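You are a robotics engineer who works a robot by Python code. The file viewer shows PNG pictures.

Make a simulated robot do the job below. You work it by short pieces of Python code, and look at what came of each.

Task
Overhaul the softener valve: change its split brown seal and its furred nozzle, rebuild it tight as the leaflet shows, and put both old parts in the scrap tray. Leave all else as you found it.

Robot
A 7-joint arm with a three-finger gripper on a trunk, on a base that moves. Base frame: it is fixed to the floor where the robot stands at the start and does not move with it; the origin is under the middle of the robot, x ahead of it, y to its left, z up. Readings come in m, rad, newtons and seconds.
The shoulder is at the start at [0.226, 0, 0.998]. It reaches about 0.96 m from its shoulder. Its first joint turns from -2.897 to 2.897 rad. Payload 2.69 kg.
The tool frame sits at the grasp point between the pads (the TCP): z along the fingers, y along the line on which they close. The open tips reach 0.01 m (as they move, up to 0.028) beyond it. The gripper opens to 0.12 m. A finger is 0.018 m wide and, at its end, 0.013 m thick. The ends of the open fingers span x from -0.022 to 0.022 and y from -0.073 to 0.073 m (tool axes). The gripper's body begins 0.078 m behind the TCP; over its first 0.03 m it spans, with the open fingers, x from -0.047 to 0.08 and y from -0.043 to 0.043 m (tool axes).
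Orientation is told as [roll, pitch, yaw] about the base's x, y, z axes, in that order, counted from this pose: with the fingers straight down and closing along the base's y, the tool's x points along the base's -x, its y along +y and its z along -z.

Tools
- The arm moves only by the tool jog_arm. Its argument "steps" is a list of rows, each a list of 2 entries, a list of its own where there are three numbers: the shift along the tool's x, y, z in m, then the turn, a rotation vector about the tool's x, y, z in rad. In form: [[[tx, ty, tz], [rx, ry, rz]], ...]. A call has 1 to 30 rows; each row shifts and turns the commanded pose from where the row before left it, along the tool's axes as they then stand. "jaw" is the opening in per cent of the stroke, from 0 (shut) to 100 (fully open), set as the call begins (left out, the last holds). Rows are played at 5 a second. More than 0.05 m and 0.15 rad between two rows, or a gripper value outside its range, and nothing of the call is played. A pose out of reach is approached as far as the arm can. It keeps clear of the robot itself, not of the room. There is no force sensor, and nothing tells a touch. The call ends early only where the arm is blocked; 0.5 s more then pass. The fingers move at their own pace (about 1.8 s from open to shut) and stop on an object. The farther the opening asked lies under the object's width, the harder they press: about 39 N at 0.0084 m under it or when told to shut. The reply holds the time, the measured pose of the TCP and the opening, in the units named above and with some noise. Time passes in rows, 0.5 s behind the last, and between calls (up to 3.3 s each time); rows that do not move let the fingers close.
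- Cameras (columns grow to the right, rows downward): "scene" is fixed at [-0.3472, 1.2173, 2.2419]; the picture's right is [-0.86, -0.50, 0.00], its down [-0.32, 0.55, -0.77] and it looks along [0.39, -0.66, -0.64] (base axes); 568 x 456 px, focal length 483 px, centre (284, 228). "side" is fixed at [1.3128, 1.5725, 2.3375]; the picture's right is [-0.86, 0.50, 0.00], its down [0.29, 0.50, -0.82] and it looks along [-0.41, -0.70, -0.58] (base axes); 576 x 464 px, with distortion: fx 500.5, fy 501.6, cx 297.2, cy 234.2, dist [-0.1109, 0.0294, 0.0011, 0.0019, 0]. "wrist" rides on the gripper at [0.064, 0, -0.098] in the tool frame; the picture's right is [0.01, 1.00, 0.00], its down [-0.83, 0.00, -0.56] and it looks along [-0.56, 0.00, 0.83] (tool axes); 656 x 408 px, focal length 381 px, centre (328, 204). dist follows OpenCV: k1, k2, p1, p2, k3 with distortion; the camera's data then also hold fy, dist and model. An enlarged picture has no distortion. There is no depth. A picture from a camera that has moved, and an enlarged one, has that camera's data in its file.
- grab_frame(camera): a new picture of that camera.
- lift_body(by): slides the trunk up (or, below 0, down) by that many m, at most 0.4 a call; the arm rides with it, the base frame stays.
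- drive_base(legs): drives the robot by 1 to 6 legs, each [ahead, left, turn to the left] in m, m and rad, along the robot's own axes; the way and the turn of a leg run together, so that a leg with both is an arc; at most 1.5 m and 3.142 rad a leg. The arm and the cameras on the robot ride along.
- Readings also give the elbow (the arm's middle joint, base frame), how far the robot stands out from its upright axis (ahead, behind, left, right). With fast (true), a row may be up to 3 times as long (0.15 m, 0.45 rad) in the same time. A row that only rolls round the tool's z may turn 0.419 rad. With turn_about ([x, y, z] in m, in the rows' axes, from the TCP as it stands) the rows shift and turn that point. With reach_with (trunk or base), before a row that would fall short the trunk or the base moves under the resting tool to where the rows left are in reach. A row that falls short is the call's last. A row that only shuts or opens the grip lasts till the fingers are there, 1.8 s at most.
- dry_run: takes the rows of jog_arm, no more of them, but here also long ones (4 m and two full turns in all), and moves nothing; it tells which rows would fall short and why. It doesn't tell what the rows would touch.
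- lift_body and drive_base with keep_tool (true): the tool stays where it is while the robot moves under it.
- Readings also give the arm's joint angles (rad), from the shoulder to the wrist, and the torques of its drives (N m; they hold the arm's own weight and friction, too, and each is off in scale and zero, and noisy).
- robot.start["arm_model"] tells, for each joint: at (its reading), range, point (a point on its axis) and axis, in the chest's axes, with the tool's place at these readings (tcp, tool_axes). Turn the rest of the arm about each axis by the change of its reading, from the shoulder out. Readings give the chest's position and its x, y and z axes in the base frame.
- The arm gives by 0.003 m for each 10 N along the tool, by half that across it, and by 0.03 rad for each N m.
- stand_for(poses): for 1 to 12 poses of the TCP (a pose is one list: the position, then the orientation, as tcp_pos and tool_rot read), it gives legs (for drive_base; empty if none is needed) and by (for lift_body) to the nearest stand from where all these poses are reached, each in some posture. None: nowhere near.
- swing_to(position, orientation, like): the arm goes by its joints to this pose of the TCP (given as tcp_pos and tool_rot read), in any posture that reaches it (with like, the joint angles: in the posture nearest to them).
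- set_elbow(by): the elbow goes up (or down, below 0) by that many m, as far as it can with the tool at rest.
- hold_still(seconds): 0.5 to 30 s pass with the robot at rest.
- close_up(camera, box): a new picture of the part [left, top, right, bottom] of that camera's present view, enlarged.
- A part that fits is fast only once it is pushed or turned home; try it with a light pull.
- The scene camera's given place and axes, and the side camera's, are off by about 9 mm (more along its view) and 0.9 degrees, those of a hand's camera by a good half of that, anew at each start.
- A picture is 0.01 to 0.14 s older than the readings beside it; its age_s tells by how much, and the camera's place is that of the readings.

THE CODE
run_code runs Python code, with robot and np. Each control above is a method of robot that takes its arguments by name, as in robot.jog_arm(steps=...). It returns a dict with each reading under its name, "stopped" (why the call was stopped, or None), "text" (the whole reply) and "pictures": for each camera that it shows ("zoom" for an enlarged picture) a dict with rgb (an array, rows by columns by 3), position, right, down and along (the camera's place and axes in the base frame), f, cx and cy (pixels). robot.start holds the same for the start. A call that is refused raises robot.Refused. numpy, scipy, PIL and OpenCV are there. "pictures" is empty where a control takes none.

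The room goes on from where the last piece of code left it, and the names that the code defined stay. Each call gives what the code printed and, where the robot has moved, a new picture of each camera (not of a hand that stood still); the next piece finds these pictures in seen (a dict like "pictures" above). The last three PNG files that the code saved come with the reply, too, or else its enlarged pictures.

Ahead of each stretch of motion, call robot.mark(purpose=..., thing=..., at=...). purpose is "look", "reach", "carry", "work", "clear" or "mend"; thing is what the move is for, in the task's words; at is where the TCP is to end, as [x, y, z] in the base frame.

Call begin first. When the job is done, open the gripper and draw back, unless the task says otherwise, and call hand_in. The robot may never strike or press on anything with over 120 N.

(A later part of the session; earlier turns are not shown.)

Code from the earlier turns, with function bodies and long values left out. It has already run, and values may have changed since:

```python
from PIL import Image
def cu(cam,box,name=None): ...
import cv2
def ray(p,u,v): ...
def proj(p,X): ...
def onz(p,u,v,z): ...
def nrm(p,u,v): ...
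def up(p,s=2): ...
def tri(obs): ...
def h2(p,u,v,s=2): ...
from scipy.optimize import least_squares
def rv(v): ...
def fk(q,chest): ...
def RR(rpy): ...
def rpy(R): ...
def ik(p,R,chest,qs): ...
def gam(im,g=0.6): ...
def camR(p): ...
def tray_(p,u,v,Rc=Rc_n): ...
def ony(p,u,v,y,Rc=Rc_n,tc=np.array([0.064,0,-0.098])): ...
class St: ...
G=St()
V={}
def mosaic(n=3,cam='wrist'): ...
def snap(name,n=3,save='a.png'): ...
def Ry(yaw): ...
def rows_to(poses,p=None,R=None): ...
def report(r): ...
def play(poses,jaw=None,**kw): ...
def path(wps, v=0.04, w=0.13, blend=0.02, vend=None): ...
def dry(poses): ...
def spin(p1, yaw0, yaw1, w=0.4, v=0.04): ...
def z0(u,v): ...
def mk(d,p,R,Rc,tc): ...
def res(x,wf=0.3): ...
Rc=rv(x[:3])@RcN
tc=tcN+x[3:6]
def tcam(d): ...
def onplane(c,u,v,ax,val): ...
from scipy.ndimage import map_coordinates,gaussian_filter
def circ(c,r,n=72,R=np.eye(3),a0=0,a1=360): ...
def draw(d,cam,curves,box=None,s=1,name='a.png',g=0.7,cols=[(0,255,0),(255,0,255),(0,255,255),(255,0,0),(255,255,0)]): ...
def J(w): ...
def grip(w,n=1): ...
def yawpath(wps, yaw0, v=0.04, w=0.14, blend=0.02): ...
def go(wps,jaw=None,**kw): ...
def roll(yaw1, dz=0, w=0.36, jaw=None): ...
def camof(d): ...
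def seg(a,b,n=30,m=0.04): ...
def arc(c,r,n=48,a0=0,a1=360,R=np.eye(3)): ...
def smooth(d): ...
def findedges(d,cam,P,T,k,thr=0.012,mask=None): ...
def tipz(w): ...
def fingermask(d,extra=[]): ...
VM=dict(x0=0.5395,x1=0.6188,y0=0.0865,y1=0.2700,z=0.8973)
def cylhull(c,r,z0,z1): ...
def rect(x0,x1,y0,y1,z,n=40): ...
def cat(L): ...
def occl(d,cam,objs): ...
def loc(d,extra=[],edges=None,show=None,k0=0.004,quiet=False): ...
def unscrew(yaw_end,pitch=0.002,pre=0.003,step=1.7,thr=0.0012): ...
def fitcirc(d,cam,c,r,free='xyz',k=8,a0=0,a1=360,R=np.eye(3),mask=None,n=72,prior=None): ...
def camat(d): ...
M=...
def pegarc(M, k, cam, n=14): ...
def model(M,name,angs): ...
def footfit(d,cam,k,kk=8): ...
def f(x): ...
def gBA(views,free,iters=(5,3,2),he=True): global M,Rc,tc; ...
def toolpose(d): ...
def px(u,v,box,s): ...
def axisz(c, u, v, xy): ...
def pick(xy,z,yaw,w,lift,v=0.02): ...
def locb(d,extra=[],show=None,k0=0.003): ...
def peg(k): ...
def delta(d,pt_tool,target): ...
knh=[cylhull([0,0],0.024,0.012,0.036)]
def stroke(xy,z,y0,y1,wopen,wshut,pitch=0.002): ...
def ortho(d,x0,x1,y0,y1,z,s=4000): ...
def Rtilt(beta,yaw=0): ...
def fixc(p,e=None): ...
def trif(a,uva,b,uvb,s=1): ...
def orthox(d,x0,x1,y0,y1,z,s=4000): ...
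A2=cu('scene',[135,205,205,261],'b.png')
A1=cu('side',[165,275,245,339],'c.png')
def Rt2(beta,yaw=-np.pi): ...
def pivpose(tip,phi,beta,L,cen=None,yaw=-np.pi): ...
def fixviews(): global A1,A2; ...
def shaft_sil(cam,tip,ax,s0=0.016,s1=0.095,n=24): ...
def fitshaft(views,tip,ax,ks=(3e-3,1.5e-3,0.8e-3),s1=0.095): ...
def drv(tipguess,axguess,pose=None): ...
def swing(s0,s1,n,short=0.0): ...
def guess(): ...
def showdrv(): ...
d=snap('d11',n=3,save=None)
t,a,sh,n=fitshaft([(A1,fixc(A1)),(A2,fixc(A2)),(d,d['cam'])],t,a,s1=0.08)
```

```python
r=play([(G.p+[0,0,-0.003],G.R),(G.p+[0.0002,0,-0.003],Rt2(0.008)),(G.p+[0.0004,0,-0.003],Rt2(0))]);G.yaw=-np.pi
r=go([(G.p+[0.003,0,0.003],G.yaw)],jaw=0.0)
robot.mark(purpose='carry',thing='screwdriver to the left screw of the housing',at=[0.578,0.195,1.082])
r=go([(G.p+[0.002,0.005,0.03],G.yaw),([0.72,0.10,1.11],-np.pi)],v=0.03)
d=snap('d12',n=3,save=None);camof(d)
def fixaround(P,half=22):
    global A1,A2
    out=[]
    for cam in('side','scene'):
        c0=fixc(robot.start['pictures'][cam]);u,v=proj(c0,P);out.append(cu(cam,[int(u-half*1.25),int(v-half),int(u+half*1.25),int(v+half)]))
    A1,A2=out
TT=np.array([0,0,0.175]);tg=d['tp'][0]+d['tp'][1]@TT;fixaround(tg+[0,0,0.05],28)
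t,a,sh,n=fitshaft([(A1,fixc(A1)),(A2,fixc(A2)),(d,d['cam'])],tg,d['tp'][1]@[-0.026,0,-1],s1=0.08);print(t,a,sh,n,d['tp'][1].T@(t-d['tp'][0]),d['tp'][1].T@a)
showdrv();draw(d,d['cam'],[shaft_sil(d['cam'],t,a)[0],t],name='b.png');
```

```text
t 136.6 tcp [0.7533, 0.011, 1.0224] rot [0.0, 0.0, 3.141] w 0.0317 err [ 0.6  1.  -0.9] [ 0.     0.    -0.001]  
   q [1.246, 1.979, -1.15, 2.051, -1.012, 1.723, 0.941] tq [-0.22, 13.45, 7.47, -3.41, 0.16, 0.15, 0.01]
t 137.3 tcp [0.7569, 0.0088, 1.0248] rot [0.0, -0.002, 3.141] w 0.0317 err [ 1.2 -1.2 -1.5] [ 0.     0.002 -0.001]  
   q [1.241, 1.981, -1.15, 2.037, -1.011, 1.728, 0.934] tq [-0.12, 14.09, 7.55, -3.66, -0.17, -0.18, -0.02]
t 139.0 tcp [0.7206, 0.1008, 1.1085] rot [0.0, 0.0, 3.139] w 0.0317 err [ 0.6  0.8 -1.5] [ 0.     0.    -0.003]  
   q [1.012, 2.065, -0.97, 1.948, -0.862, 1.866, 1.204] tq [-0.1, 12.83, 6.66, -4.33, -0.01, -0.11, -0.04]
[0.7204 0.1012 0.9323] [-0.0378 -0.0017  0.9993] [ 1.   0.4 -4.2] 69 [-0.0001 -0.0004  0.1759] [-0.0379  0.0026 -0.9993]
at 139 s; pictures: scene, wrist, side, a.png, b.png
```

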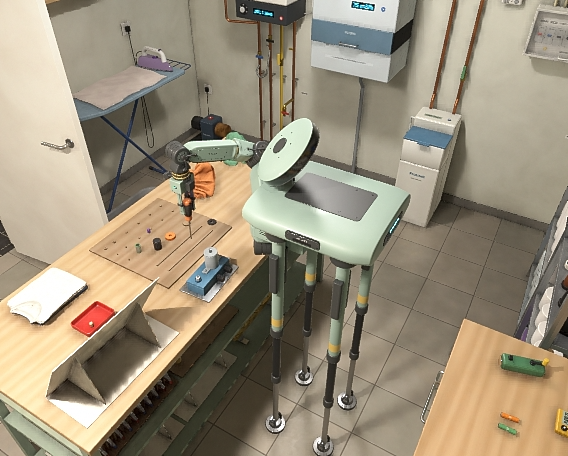

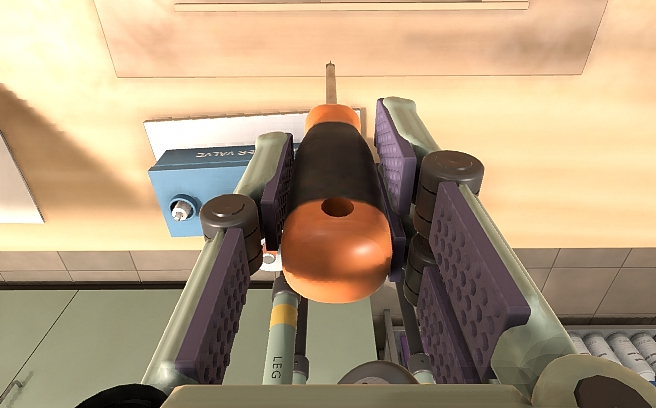

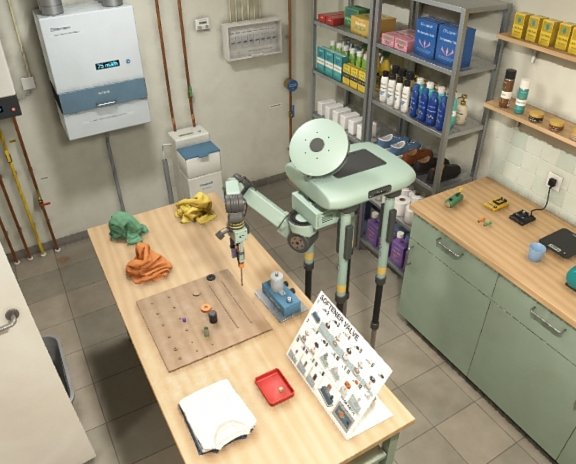

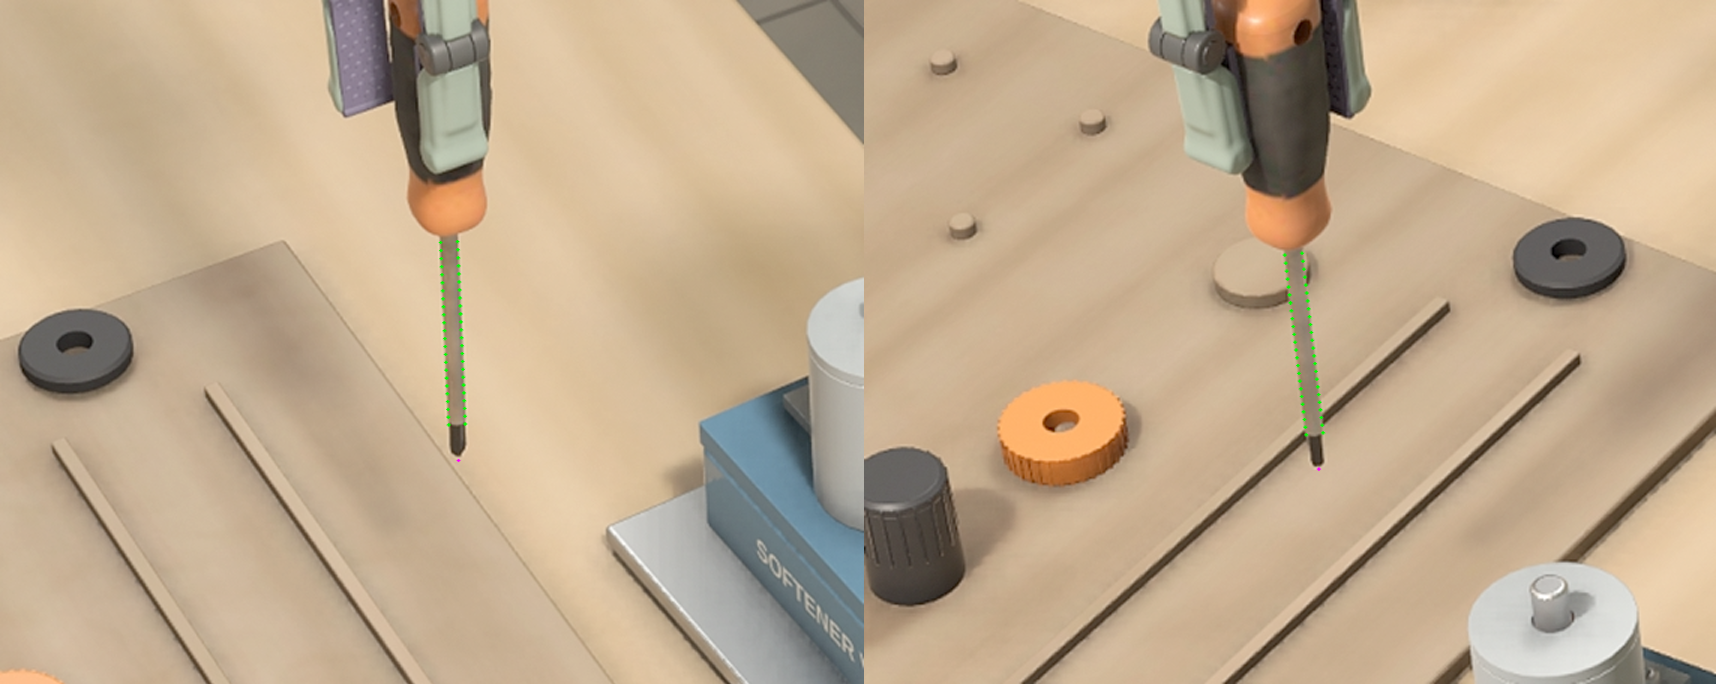

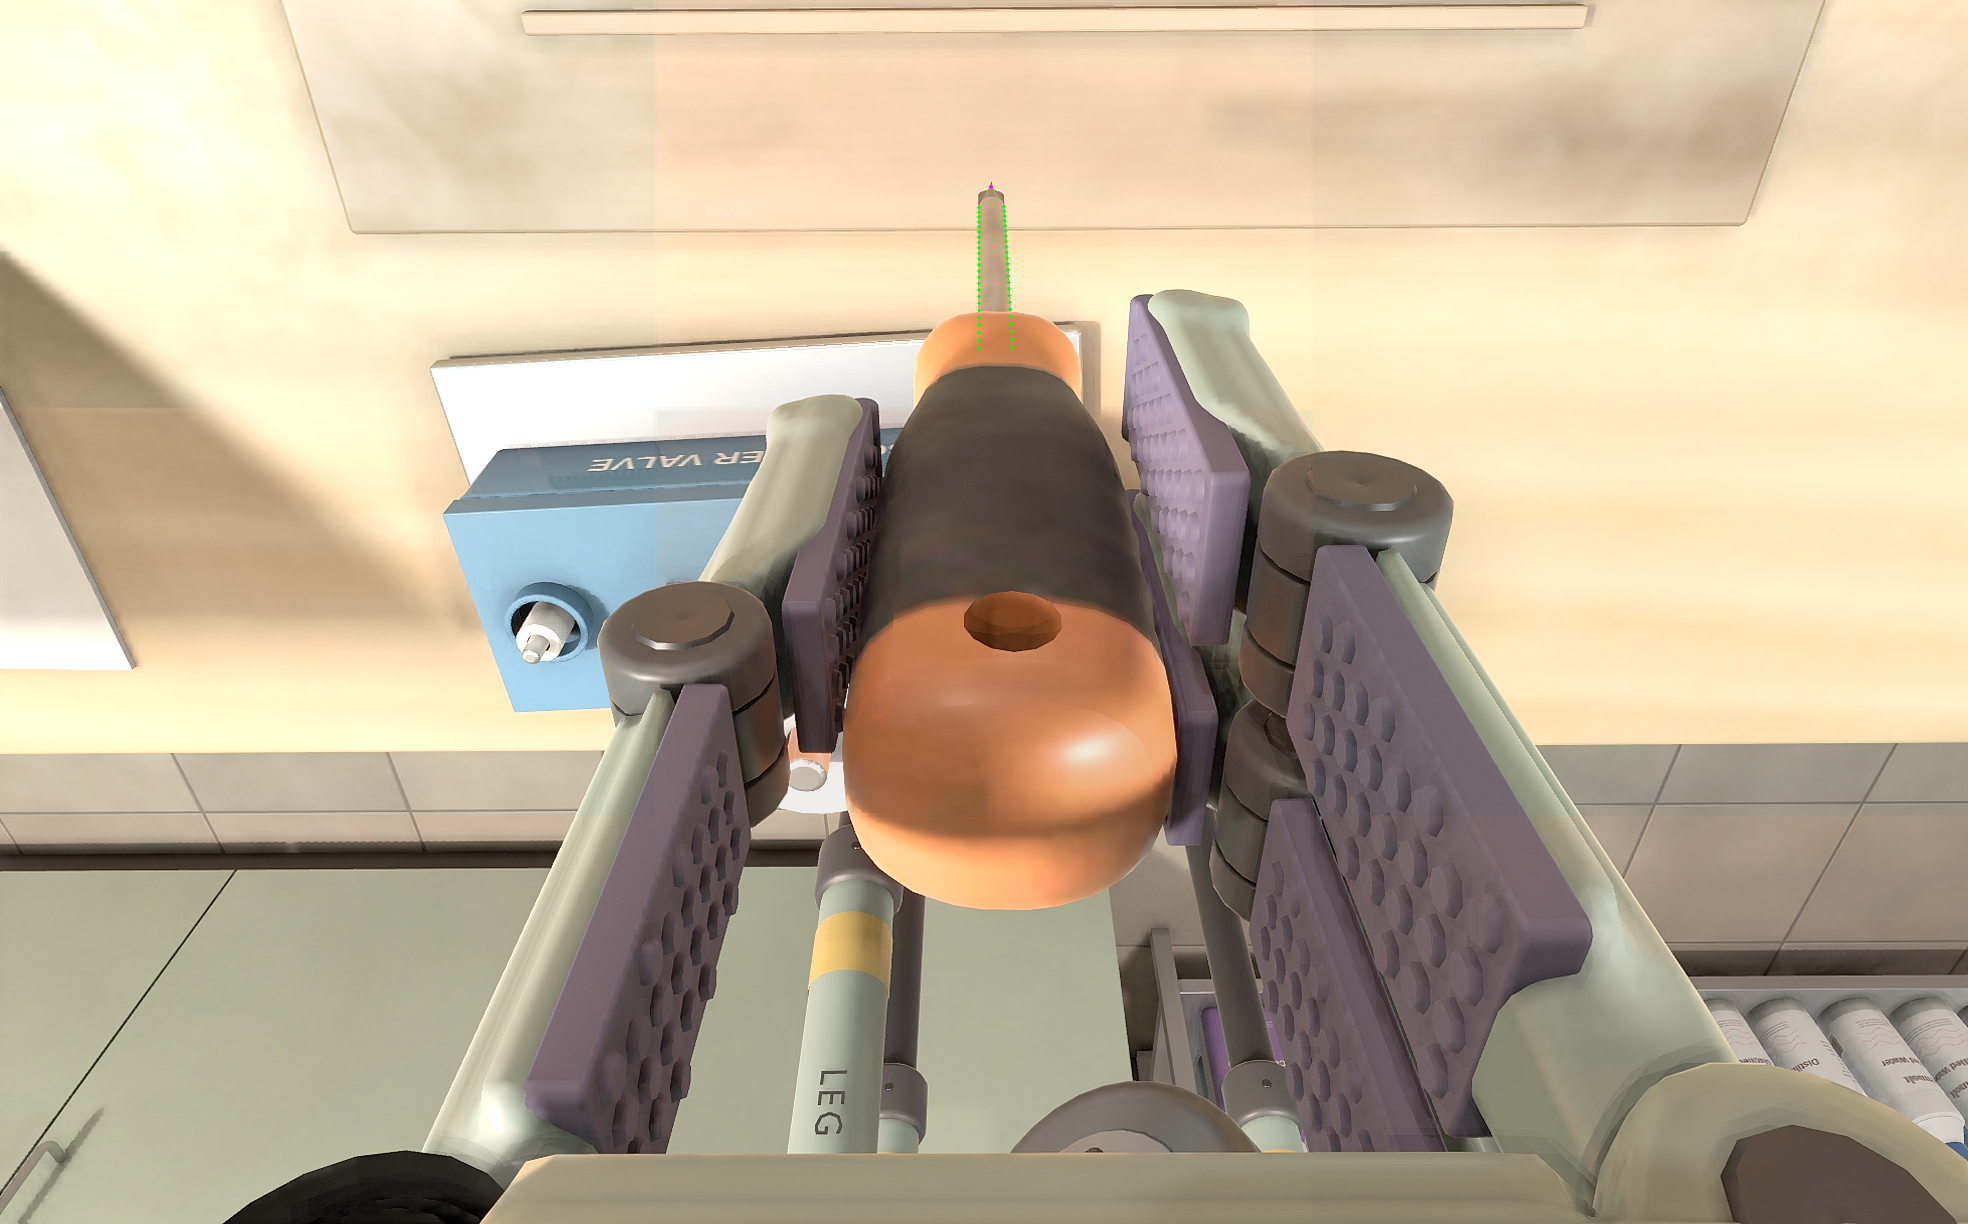

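```python
TT=np.array([-0.0001,-0.0004,0.1745])
ROD0=np.array([0.5793,0.1502,0]);G.VT=np.array([0,0.0005,0.045])
def vw(P,VT=None):
    VT=G.VT if VT is None else VT;P=np.array(P,float);return (P-ROD0)@rv([0,0,VT[2]]).T+ROD0+[VT[0],VT[1],0]
M['ey0']=2*0.1502-M['ey1'];G.housing=True
def vedges(VT=None):
    L=rect(**VM,n=50)
    if G.housing:
        for ya,yb in((0.18,M['ey1']),(0.1204,M['ey0'])):
            L+=[seg([M['ex0'],ya,M['ez']],[M['ex0'],yb,M['ez']],10),seg([M['ex1'],ya,M['ez']],[M['ex1'],yb,M['ez']],10),seg([M['ex0'],yb,M['ez']],[M['ex1'],yb,M['ez']],10)]
    a=(G.VT if VT is None else VT)[2]
    return [(vw(P,VT),T@rv([0,0,a]).T) for P,T in L]
G.edges=vedges
def setocc(rodr=0.028,rodz=0.969,capr=0.008,capz=0.93):
    G.occ=[cylhull(vw(ROD0),rodr,0.897,rodz),cylhull(vw(ROD0),0.008,0.897,0.984),cylhull(vw([0.5794,0.2453,0]),capr,0.897,capz)]
def fitvalve(views,ks=(0.006,0.002,0.001)):
    for k in ks:
        setocc();D=[]
        for d_,ex in views:
            cam=d_['cam'];P,T=cat(vedges());sc_=cam['f']/np.linalg.norm(P.mean(0)-cam['position'])
            D.append((cam,sc_,*findedges(d_,cam,P,T,int(np.ceil(k*sc_)),mask=fingermask(d_,ex)|occl(d_,cam,G.occ))))
        s=least_squares(lambda x:np.concatenate([((proj(cam,cat(vedges(x))[0][ok])-q[ok])*n[ok]).sum(1)/sc_/4e-4 for cam,sc_,q,n,ok in D]),G.VT,loss='cauchy',x_scale=[1e-3,1e-3,1e-2]);G.VT=s.x
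    setocc();print('valve',G.VT,len(s.fun),(abs(s.fun)<2).sum())
drvh=[cylhull([-0.006,0],0.021,-0.035,0.078),cylhull([-0.001,0],0.005,0.07,0.177)]
fitvalve([(V['d11'],drvh),(V['d12'],drvh),(V['k6'],knh),(V['d10'],drvh)])
SL=np.array([0.5794,0.1953,0.9066]);SR=np.array([0.5794,0.1051,0.9066]);print(vw(SL),vw(SR))
def patch(d_,C,h=0.007,s=20000):
    im=ortho(d_,C[0]-h,C[0]+h,C[1]-h,C[1]+h,C[2],s);return np.ascontiguousarray(im.transpose(1,0,2)[::-1])
loc(V['k4'],knh)
Image.fromarray(np.hstack([patch(V['v2'],SL),patch(V['v3'],SL),patch(V['s1'],SL),patch(V['k1'],SL),patch(V['v1'],SR),patch(V['k4'],vw(SR))])).save('a.png')
```

```text
valve [0.0014 0.0006 0.0539] 281 177
[0.5783 0.1959 0.9066] [0.5832 0.1058 0.9066]
loc [0.5805 0.1505 1.0009] -read [ 1.2 -0.2 -0.8] -cmd [-139.5   50.5 -109.1] tilt [-3.  3.] n 72 in 71
at 139 s; pictures: a.png
```

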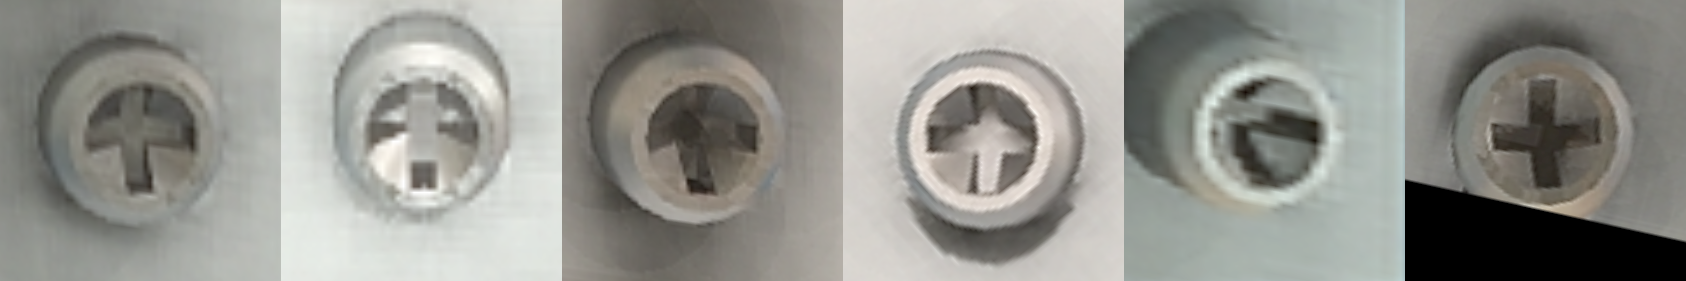

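```python
S=vw(SL);y0=G.VT[2]-np.pi
def tcp_for(tip,yaw): return np.array(tip)-Ry(yaw)@TT
wps=[(tcp_for([0.64,0.19,0.935],y0),y0),(tcp_for(S+[0.004,0,0.022],y0),y0,0.025),(tcp_for(S+[0,0,0.010],y0),y0,0.012)]
ps_=yawpath(wps,G.yaw,blend=0.01);dry(ps_+[(ps_[-1][0],Ry(y0+k)) for k in(1.5,3,4.1)])
r=go(wps,blend=0.01)
def zoomtip(name=None,half=34):
    c0=mk(robot.start['pictures']['wrist'],np.zeros(3),np.eye(3),Rc,tc);u,v=proj(c0,TT)
    return cu('wrist',[int(u-55),int(v-40),int(u+55),int(v+28)],name)
d=snap('e1',n=3,save=None);loc(d,drvh);e=delta(d,TT,S)
z=zoomtip();zc=mk(z,*d['tp'],Rc,tc);draw(z,zc,[circ(S,0.0045,24),d['tp'][0]+d['tp'][1]@TT],s=1.5,name='b.png')
fixaround(S+[0,0,0.03],18);Image.fromarray(np.hstack([draw(A,fixc(A),[S,d['tp'][0]+d['tp'][1]@TT],s=1.5,name=None)[:684] for A in(A1,A2)])).save('a.png')
```

```text
every row is in reach
t 141.0 tcp [0.5785, 0.1982, 1.0905] rot [0.004, -0.006, -3.091] w 0.0317 err [ 0.1  2.7 -0.6] [-0.004  0.006 -0.003]  
   q [0.752, 2.077, -0.799, 2.21, -0.689, 1.775, 1.716] tq [-0.83, 10.81, 4.81, -5.75, -0.03, -0.15, -0.01]
loc [0.5785 0.1963 1.0859] -read [-0.  -1.9 -4.6] -cmd [ 0.   0.9 -5.2] tilt [-6.5 -4.3] n 158 in 119
part [0.5772 0.196  0.9114] need [ 1.1 -0.1 -4.8]
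at 141 s; pictures: scene, wrist, side, b.png, a.png
```

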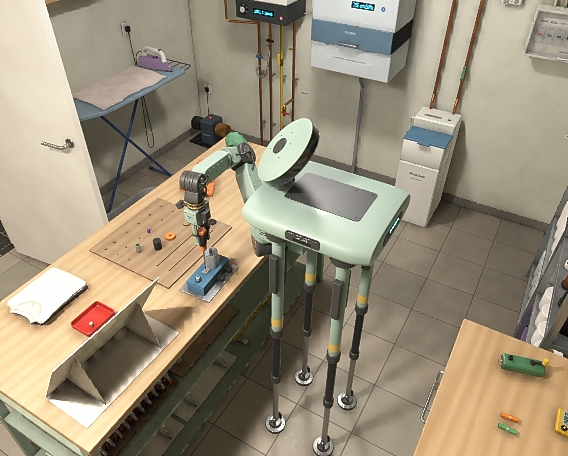

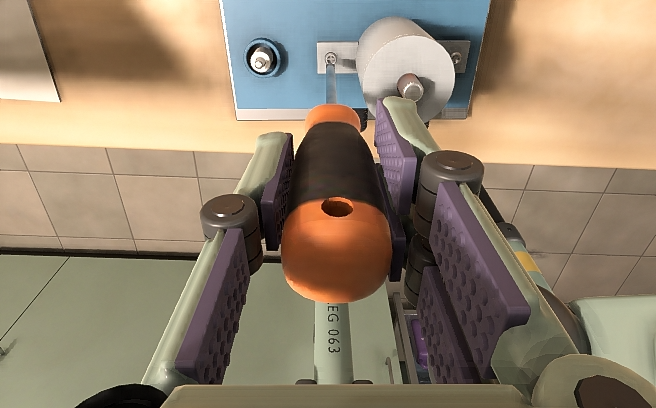

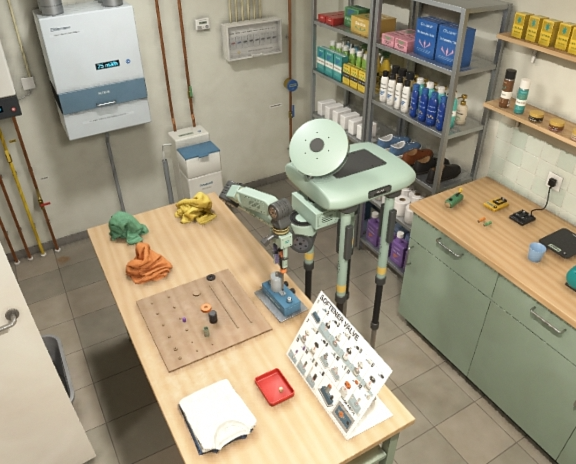

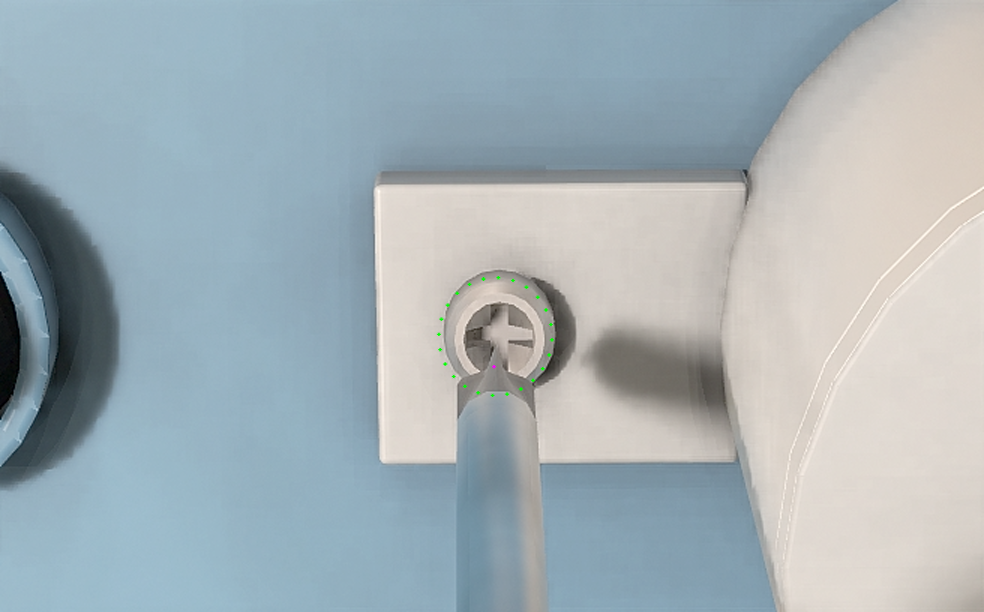

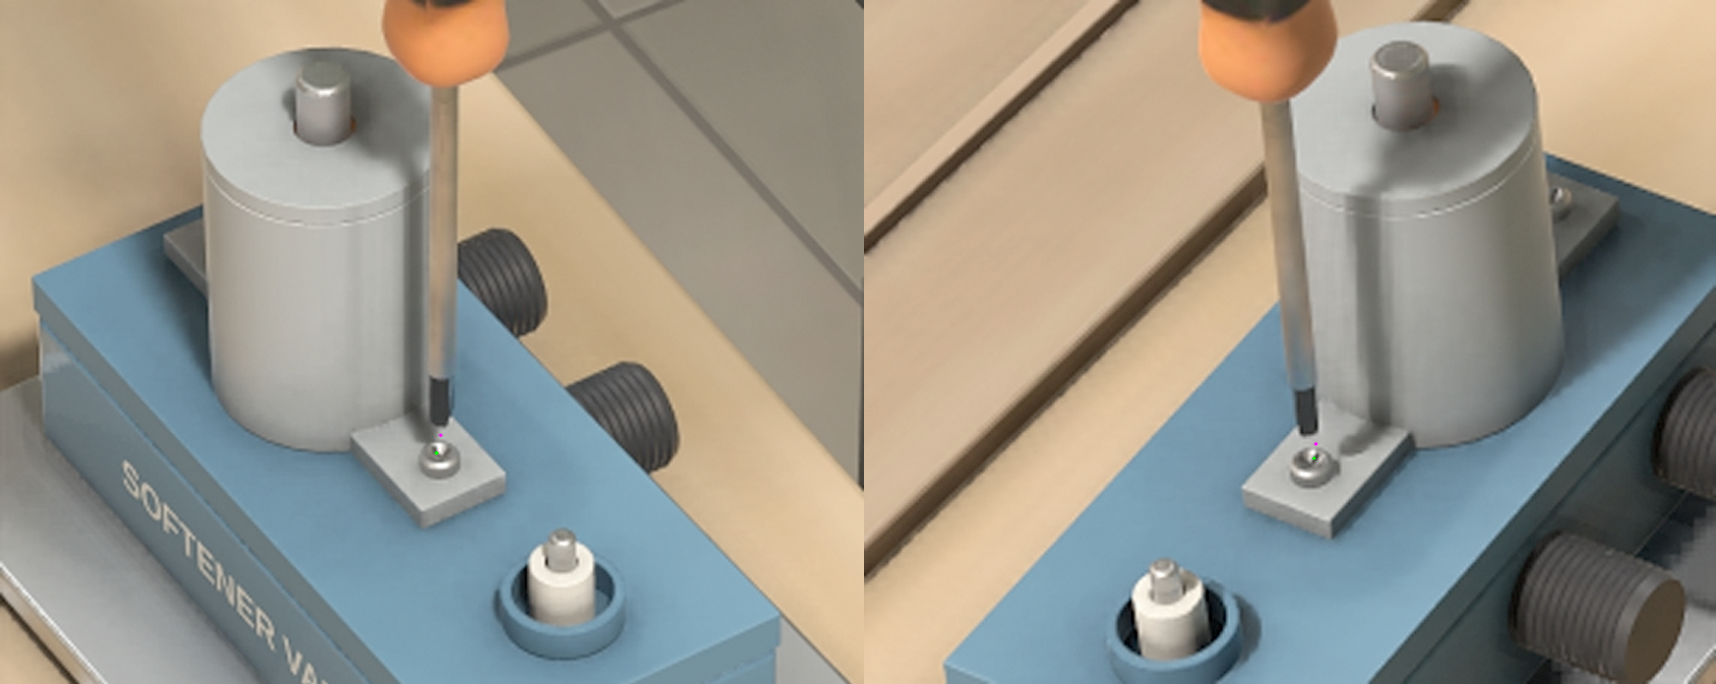

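```python
tp_,_=trif(A1,(440,428),A2,(445,436),1.5);hd,_=trif(A1,(438,452),A2,(447,458),1.5);print(tp_,hd,hd-tp_)
t,a,sh,n=fitshaft([(A1,fixc(A1)),(A2,fixc(A2))],tp_,d['tp'][1]@[-0.038,0,-1],ks=(1e-3,0.6e-3));print(t,a,sh,n)
camof(d);zc=mk(z,*d['tp'],Rc,tc)
hx=fitcirc(z,zc,[*onplane(zc,498/1.5,336/1.5,2,0.9066)[:2],0.9066],0.00285,free='xyr',k=4,a0=-120,a1=120);print(hx,d['tp'][0]+d['tp'][1]@TT)
print('junction',[onplane(tcam(z),495/1.5,392/1.5,2,zz)-[0.0028,0,0] for zz in(0.159,0.161)])
for k in ['v2','v3','s1','k1']: print(fitcirc(V[k],V[k]['cam'],SL,0.00285,free='xy',k=3))
```

```text
[0.5777 0.197  0.9143] [0.5783 0.1967 0.9074] [ 0.0006 -0.0002 -0.0069]
[0.5777 0.1972 0.9149] [-0.0341 -0.002   0.9994] [0.8 0.4] 46
(array([0.5774, 0.1971, 0.9066, 0.0029]), 72, 72) [0.5774 0.1977 0.9154]
junction [array([-0.0011, -0.0004,  0.159 ]), array([-0.0016, -0.0004,  0.161 ])]
(array([0.5794, 0.1954, 0.9066, 0.0029]), 62, 71)
(array([0.5794, 0.1955, 0.9066, 0.0029]), 64, 72)
(array([0.5794, 0.1954, 0.9066, 0.0029]), 67, 72)
(array([0.5793, 0.1953, 0.9066, 0.0029]), 72, 72)
at 141 s; pictures: none, as the robot has not moved
```

```python
TT=np.array([-0.0005,-0.0004,0.1748])
robot.mark(purpose='work',thing='screw next to the nozzle: unscrew',at=[0.578,0.196,1.08])
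r=go([(G.p+[0.0004,-0.0007,-0.005],G.yaw,0.005),(G.p+[0.0004,-0.0007,-0.0135],G.yaw,0.004)])
def look(S_,zt=None,name='a.png',half=12):
    global z,zc
    z=zoomtip();z['read']={k:G.last[k] for k in ('tcp_pos','tool_rot','gripper_width','joint angles')};zc=camof(z)
    print('tip by reading',z['tp'][0]+z['tp'][1]@TT)
    fixaround(np.array(S_)+[0,0,0.008],half)
    ims=[cv2.resize(gam(z['rgb'][50:408,150:508],0.8),(460,460),interpolation=cv2.INTER_CUBIC)]+[cv2.resize(A['rgb'][:,58:58+A['rgb'].shape[0]],(460,460)) for A in(A1,A2)]
    Image.fromarray(np.hstack(ims)).save(name)
look(S)
```

```text
t 142.1 tcp [0.5798, 0.1958, 1.0801] rot [-0.005, -0.009, -3.092] w 0.0317 err [1.  1.  2.5] [ 0.005  0.009 -0.004]  
   q [0.763, 2.058, -0.812, 2.238, -0.705, 1.756, 1.714] tq [0.42, 9.58, 3.06, -3.9, -0.23, 0.23, -0.07]
tip by reading [0.5778 0.1969 0.9048]
at 142 s; pictures: scene, wrist, side, a.png
```

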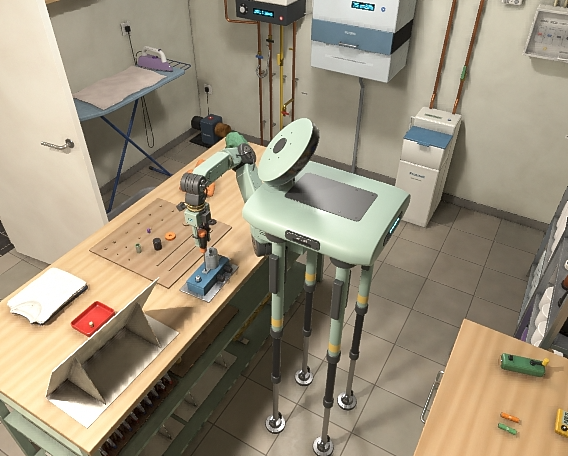

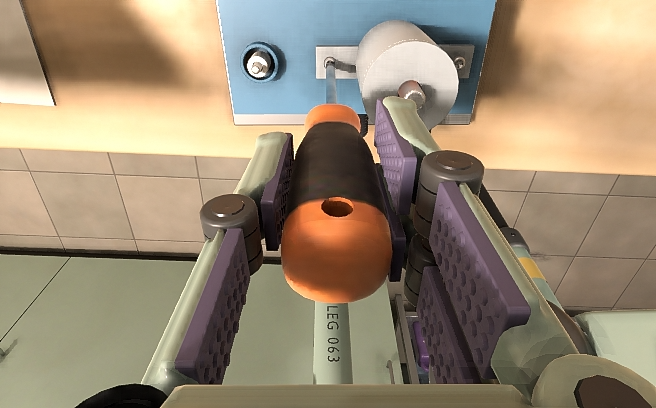

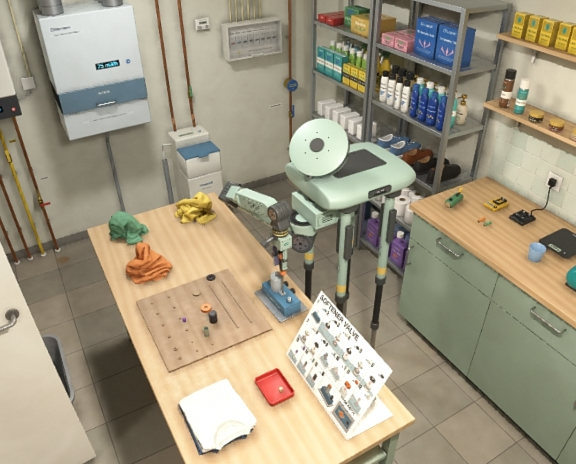

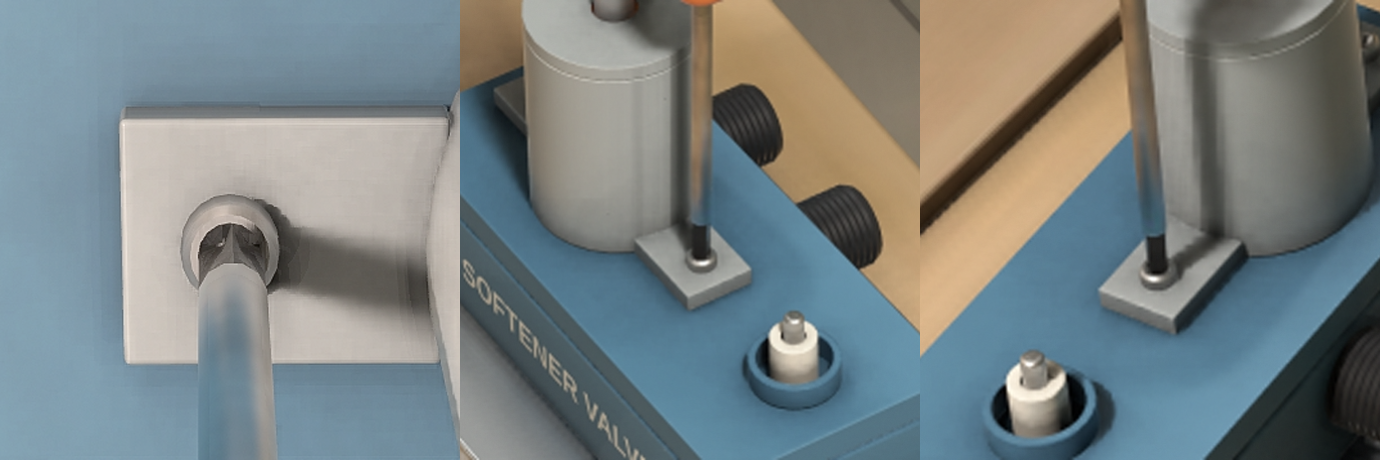

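```python
r=roll(-1.5,dz=-0.001,w=0.25)
look(S,name='a.png')
r=roll(1.0,dz=0.0005,w=0.3)
look(S,name='b.png')
```

```text
t 144.1 tcp [0.5786, 0.1937, 1.0796] rot [0.002, 0.008, -1.504] w 0.0317 err [-0.2 -1.1  3. ] [ 0.008 -0.001 -0.004]  
   q [0.602, 1.908, -0.766, 2.243, -0.768, 1.897, 0.295] tq [-0.01, 10.85, 3.24, -2.98, 0.05, 0.39, -0.04]
tip by reading [0.5784 0.1945 0.9045]
t 146.6 tcp [0.5784, 0.1938, 1.0799] rot [0.008, -0.009, 0.995] w 0.0317 err [-0.4 -1.   2.8] [ 0.012  0.002 -0.005]  
   q [0.593, 1.894, -0.761, 2.244, -0.77, 1.904, -2.196] tq [0.03, 11.15, 3.32, -2.31, 0.16, 0.38, -0.11]
tip by reading [0.5786 0.1965 0.9049]
at 147 s; pictures: scene, wrist, side, a.png, b.png
```

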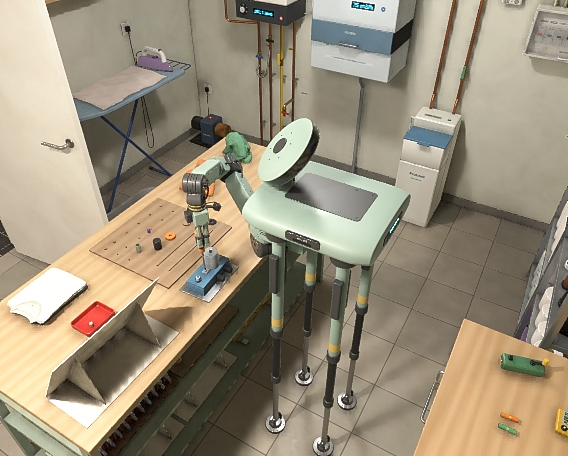

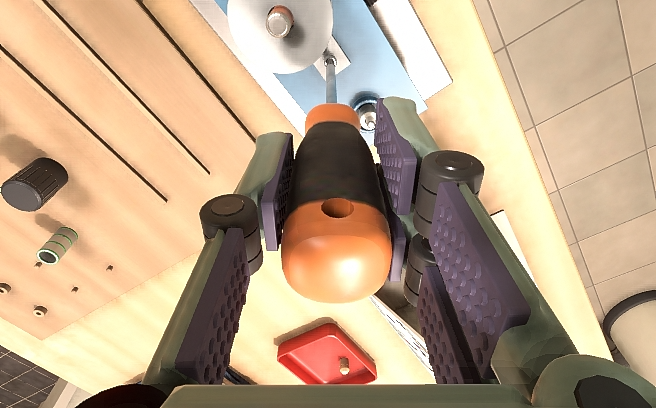

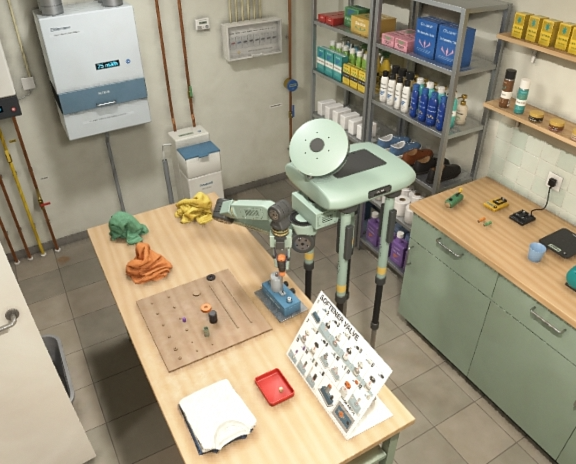

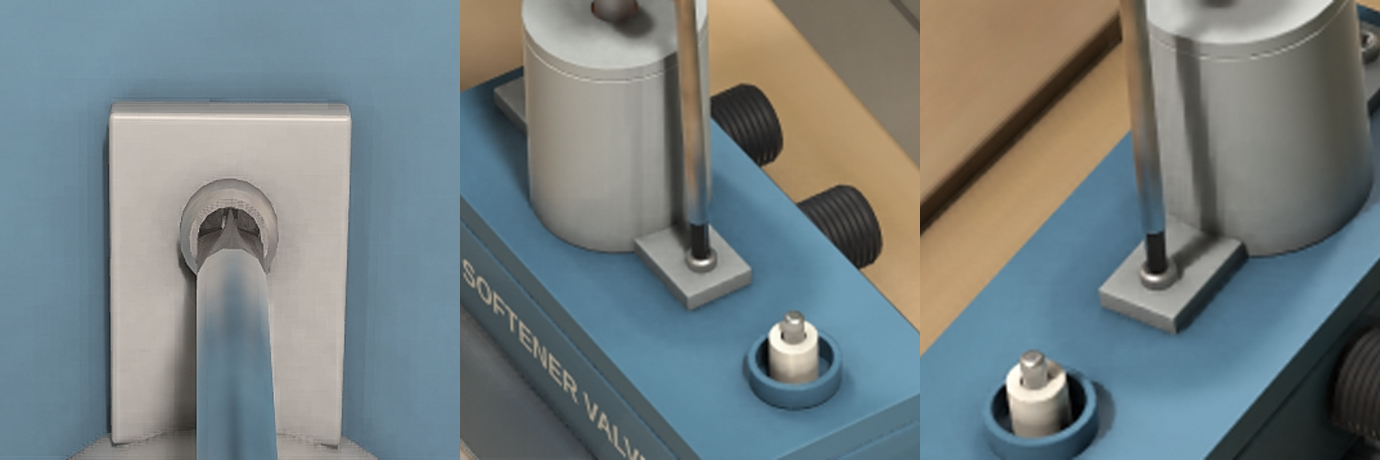

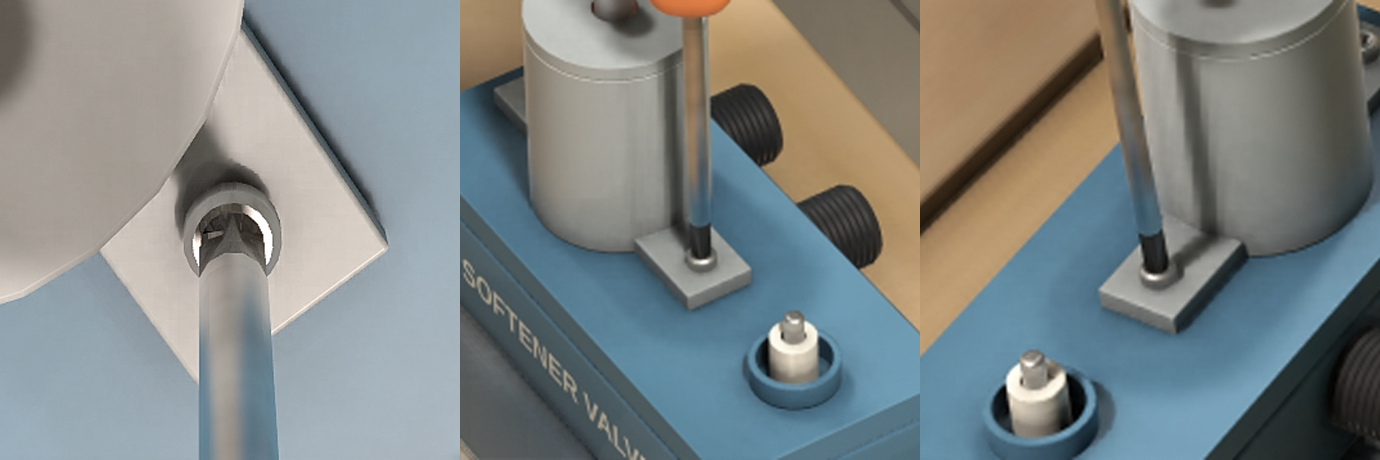

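```python
r=go([(G.p+[0,0,0.013],G.yaw,0.008)])
look(S,name='a.png')
def screwpatch(zt=0.9066):
    S_=fitcirc(z,zc,[*(z['tp'][0]+z['tp'][1]@TT)[:2],zt],0.00285,free='xy',k=14,a0=np.degrees(G.yaw)+180-120,a1=np.degrees(G.yaw)+180+120);print('head',S_);return S_[0][:3]
h1=screwpatch();P1=patch(z,h1,s=30000)
r=roll(1.0-1.5*np.pi,w=0.41)
look(S,name='b.png');h2=screwpatch();P2=patch(z,h2,s=30000)
Image.fromarray(np.hstack([P1,P2])).save('c.png')
```

```text
t 147.4 tcp [0.5784, 0.1946, 1.0896] rot [0.0, 0.003, 1.005] w 0.0317 err [-0.4 -0.2 -0.5] [-0.003  0.002  0.005]  
   q [0.581, 1.913, -0.752, 2.217, -0.756, 1.929, -2.203] tq [-0.62, 12.43, 4.96, -5.25, 0.03, -0.1, -0.02]
tip by reading [0.5796 0.194  0.9147]
head (array([0.58  , 0.195 , 0.9066, 0.0029]), 21, 69)
t 150.5 tcp [0.579, 0.194, 1.0905] rot [0.0, -0.002, 2.569] w 0.0317 err [ 0.2 -0.8  0.4] [ 0.001  0.002 -0.002]  
   q [0.768, 2.075, -0.794, 2.218, -0.689, 1.768, 2.33] tq [-0.55, 9.74, 4.56, -5.36, -0.18, -0.13, -0.13]
tip by reading [0.5788 0.1953 0.9153]
head (array([0.5783, 0.1959, 0.9066, 0.0029]), 34, 70)
at 150 s; pictures: scene, wrist, side, a.png, b.png, c.png
```

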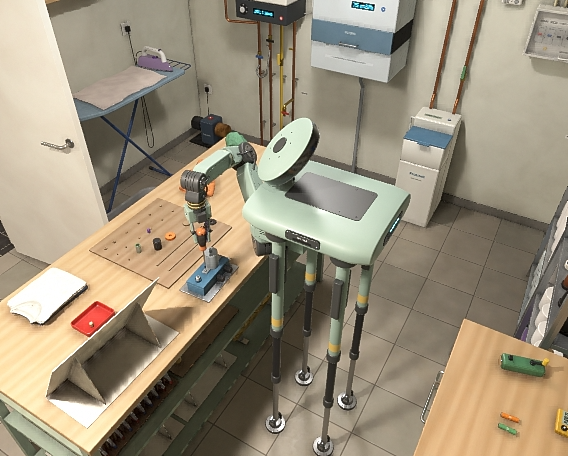

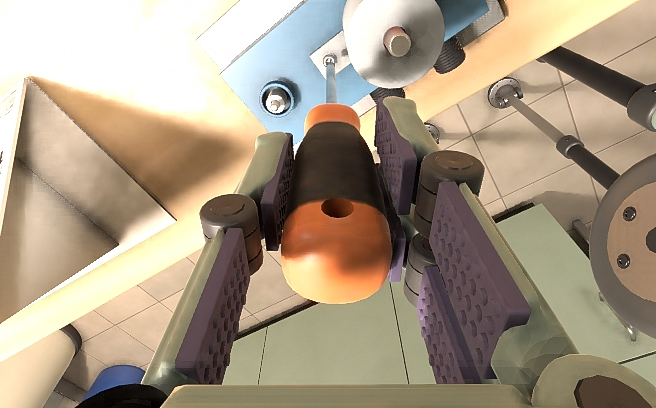

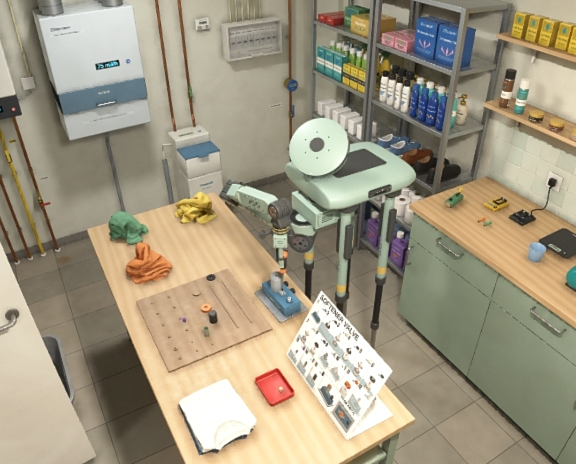

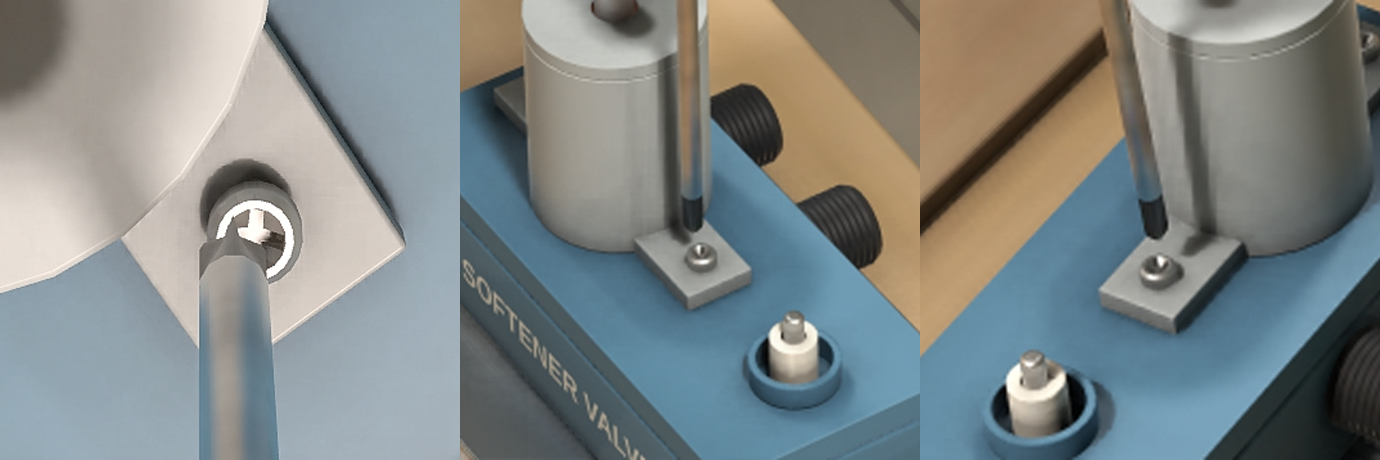

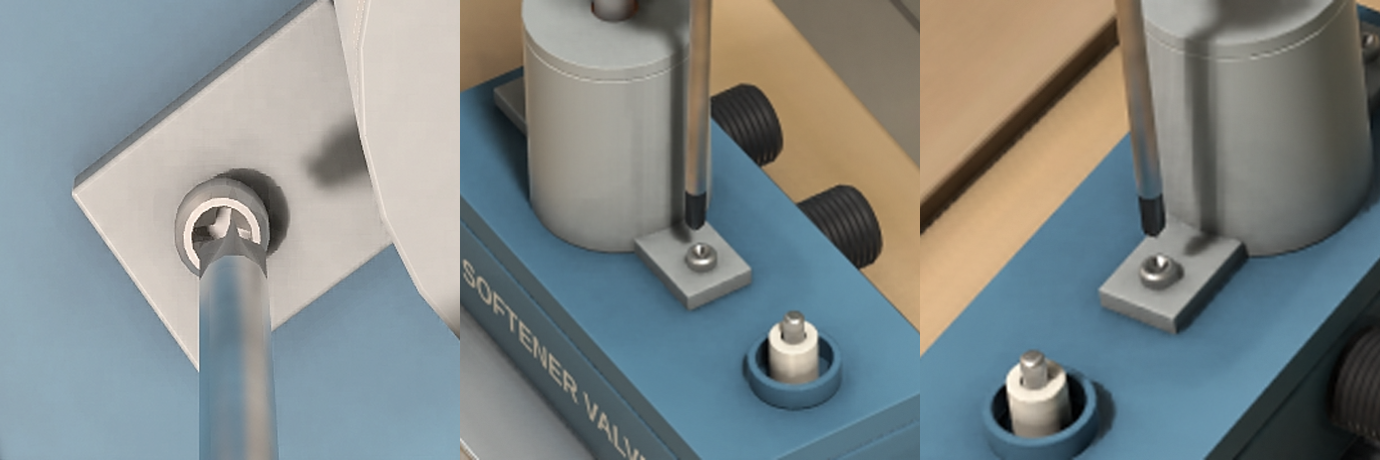

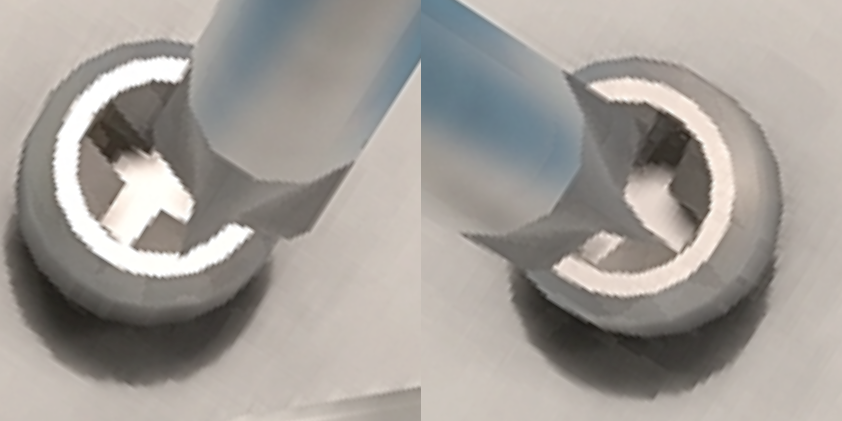

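```python
def findhead(zt):
    tipw_=z['tp'][0]+z['tp'][1]@TT;sm=smooth(z).mean(-1)
    a=np.radians(np.degrees(G.yaw)+180+np.linspace(-115,115,40));U=np.c_[np.cos(a),np.sin(a),0*a]
    g=np.arange(-0.004,0.00401,0.0001);X,Y=np.meshgrid(g,g);C=np.stack([X+tipw_[0],Y+tipw_[1],0*X+zt],-1)[:,:,None,:]
    sh=occl(z,zc,[cylhull([0,0],0.0033,0.12,0.176)@z['tp'][1].T+z['tp'][0]+z['tp'][1]@[TT[0],TT[1],0]]).astype(np.float32)
    def Sm(r,dz=0,im=sm):
        uv=proj(zc,C+r*U+[0,0,dz])-.5;return map_coordinates(im,[uv[...,1],uv[...,0]],order=1,mode='nearest')
    sc_=0
    for r_,dz in((0.00285,0),(0.0036,0),(0.0045,-0.003)):
        sc_=sc_+(np.sqrt(abs(Sm(r_+1.5e-4,dz)-Sm(r_-1.5e-4,dz)))*(1-Sm(r_,dz,sh))).sum(-1)
    i=np.unravel_index(np.argmax(sc_),sc_.shape);e=np.array([X[i],Y[i]]);print('head-tip',np.round(e*1000,1),'tip above',round((tipw_[2]-zt)*1000,1));return e,tipw_
def rise(S_):
    # height of the head from the two fixed cameras, by its outline
    fixaround(np.array(S_)+[0,0,0.004],10);hs=np.arange(-0.002,0.012,0.0001);out=[]
    for A in(A1,A2):
        c=fixc(A);sm=smooth(A).mean(-1);best=[]
        def Sm(P): uv=proj(c,P)-.5;return map_coordinates(sm,[uv[...,1],uv[...,0]],order=1,mode='nearest')
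        im=np.zeros((len(hs),))
        out.append(cv2.resize(draw(A,c,[circ(np.array(S_)+[0,0,h],0.0036,16) for h in(0,)]+[np.array([[*S_[:2],S_[2]+h]])+0.007*c['right'] for h in np.arange(0,0.0101,0.002)],name=None)[:,58:58+456],(460,460)))
    return np.hstack(out)
def ustroke(S_,zt,y0,y1,depth=0.0052,sign=1,pitch=0.0008,lift=True):
    e,tw=findhead(zt);e=np.clip(e,-0.003,0.003)
    zin=G.p[2]-(tw[2]-zt)-depth
    go([([G.p[0]+e[0],G.p[1]+e[1],G.p[2]-0.003],G.yaw,0.005),([G.p[0]+e[0],G.p[1]+e[1],zin],G.yaw,0.005)])
    r=roll(y1,dz=pitch*(y1-y0)/2/np.pi,w=0.36)
    look(S_,name='a.png')
    if lift: go([(G.p+[0,0,0.0125],G.yaw,0.008)])
    return r
ustroke(S,0.9071,G.yaw,1.0)
look(S,name='b.png');Image.fromarray(rise(S)).save('c.png')
```

```text
head-tip [-0.5  1.3] tip above 8.2
t 151.4 tcp [0.5783, 0.1959, 1.0793] rot [-0.004, -0.003, 2.573] w 0.0317 err [-0.  -0.2  2.6] [0.005 0.    0.002]  
   q [0.77, 2.066, -0.812, 2.244, -0.703, 1.744, 2.332] tq [-0.4, 10.62, 3.0, -3.43, -0.1, -0.24, -0.03]
t 154.8 tcp [0.5785, 0.1966, 1.081] rot [0.005, -0.001, 1.002] w 0.0317 err [0.2 0.5 3.7] [0.004 0.004 0.002]  
   q [0.585, 1.901, -0.77, 2.239, -0.771, 1.904, -2.199] tq [-0.46, 10.95, 2.91, -2.22, -0.4, 0.08, -0.09]
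tip by reading [0.5789 0.1971 0.9062]
t 155.9 tcp [0.5791, 0.197, 1.089] rot [-0.003, -0.003, 1.004] w 0.0317 err [ 0.8  0.9 -0.8] [ 0.001 -0.004  0.004]  
   q [0.588, 1.923, -0.757, 2.215, -0.759, 1.915, -2.213] tq [-0.66, 12.37, 5.17, -5.24, 0.04, -0.06, 0.01]
tip by reading [0.5808 0.1973 0.9141]
at 156 s; pictures: scene, wrist, side, a.png, b.png, c.png
```

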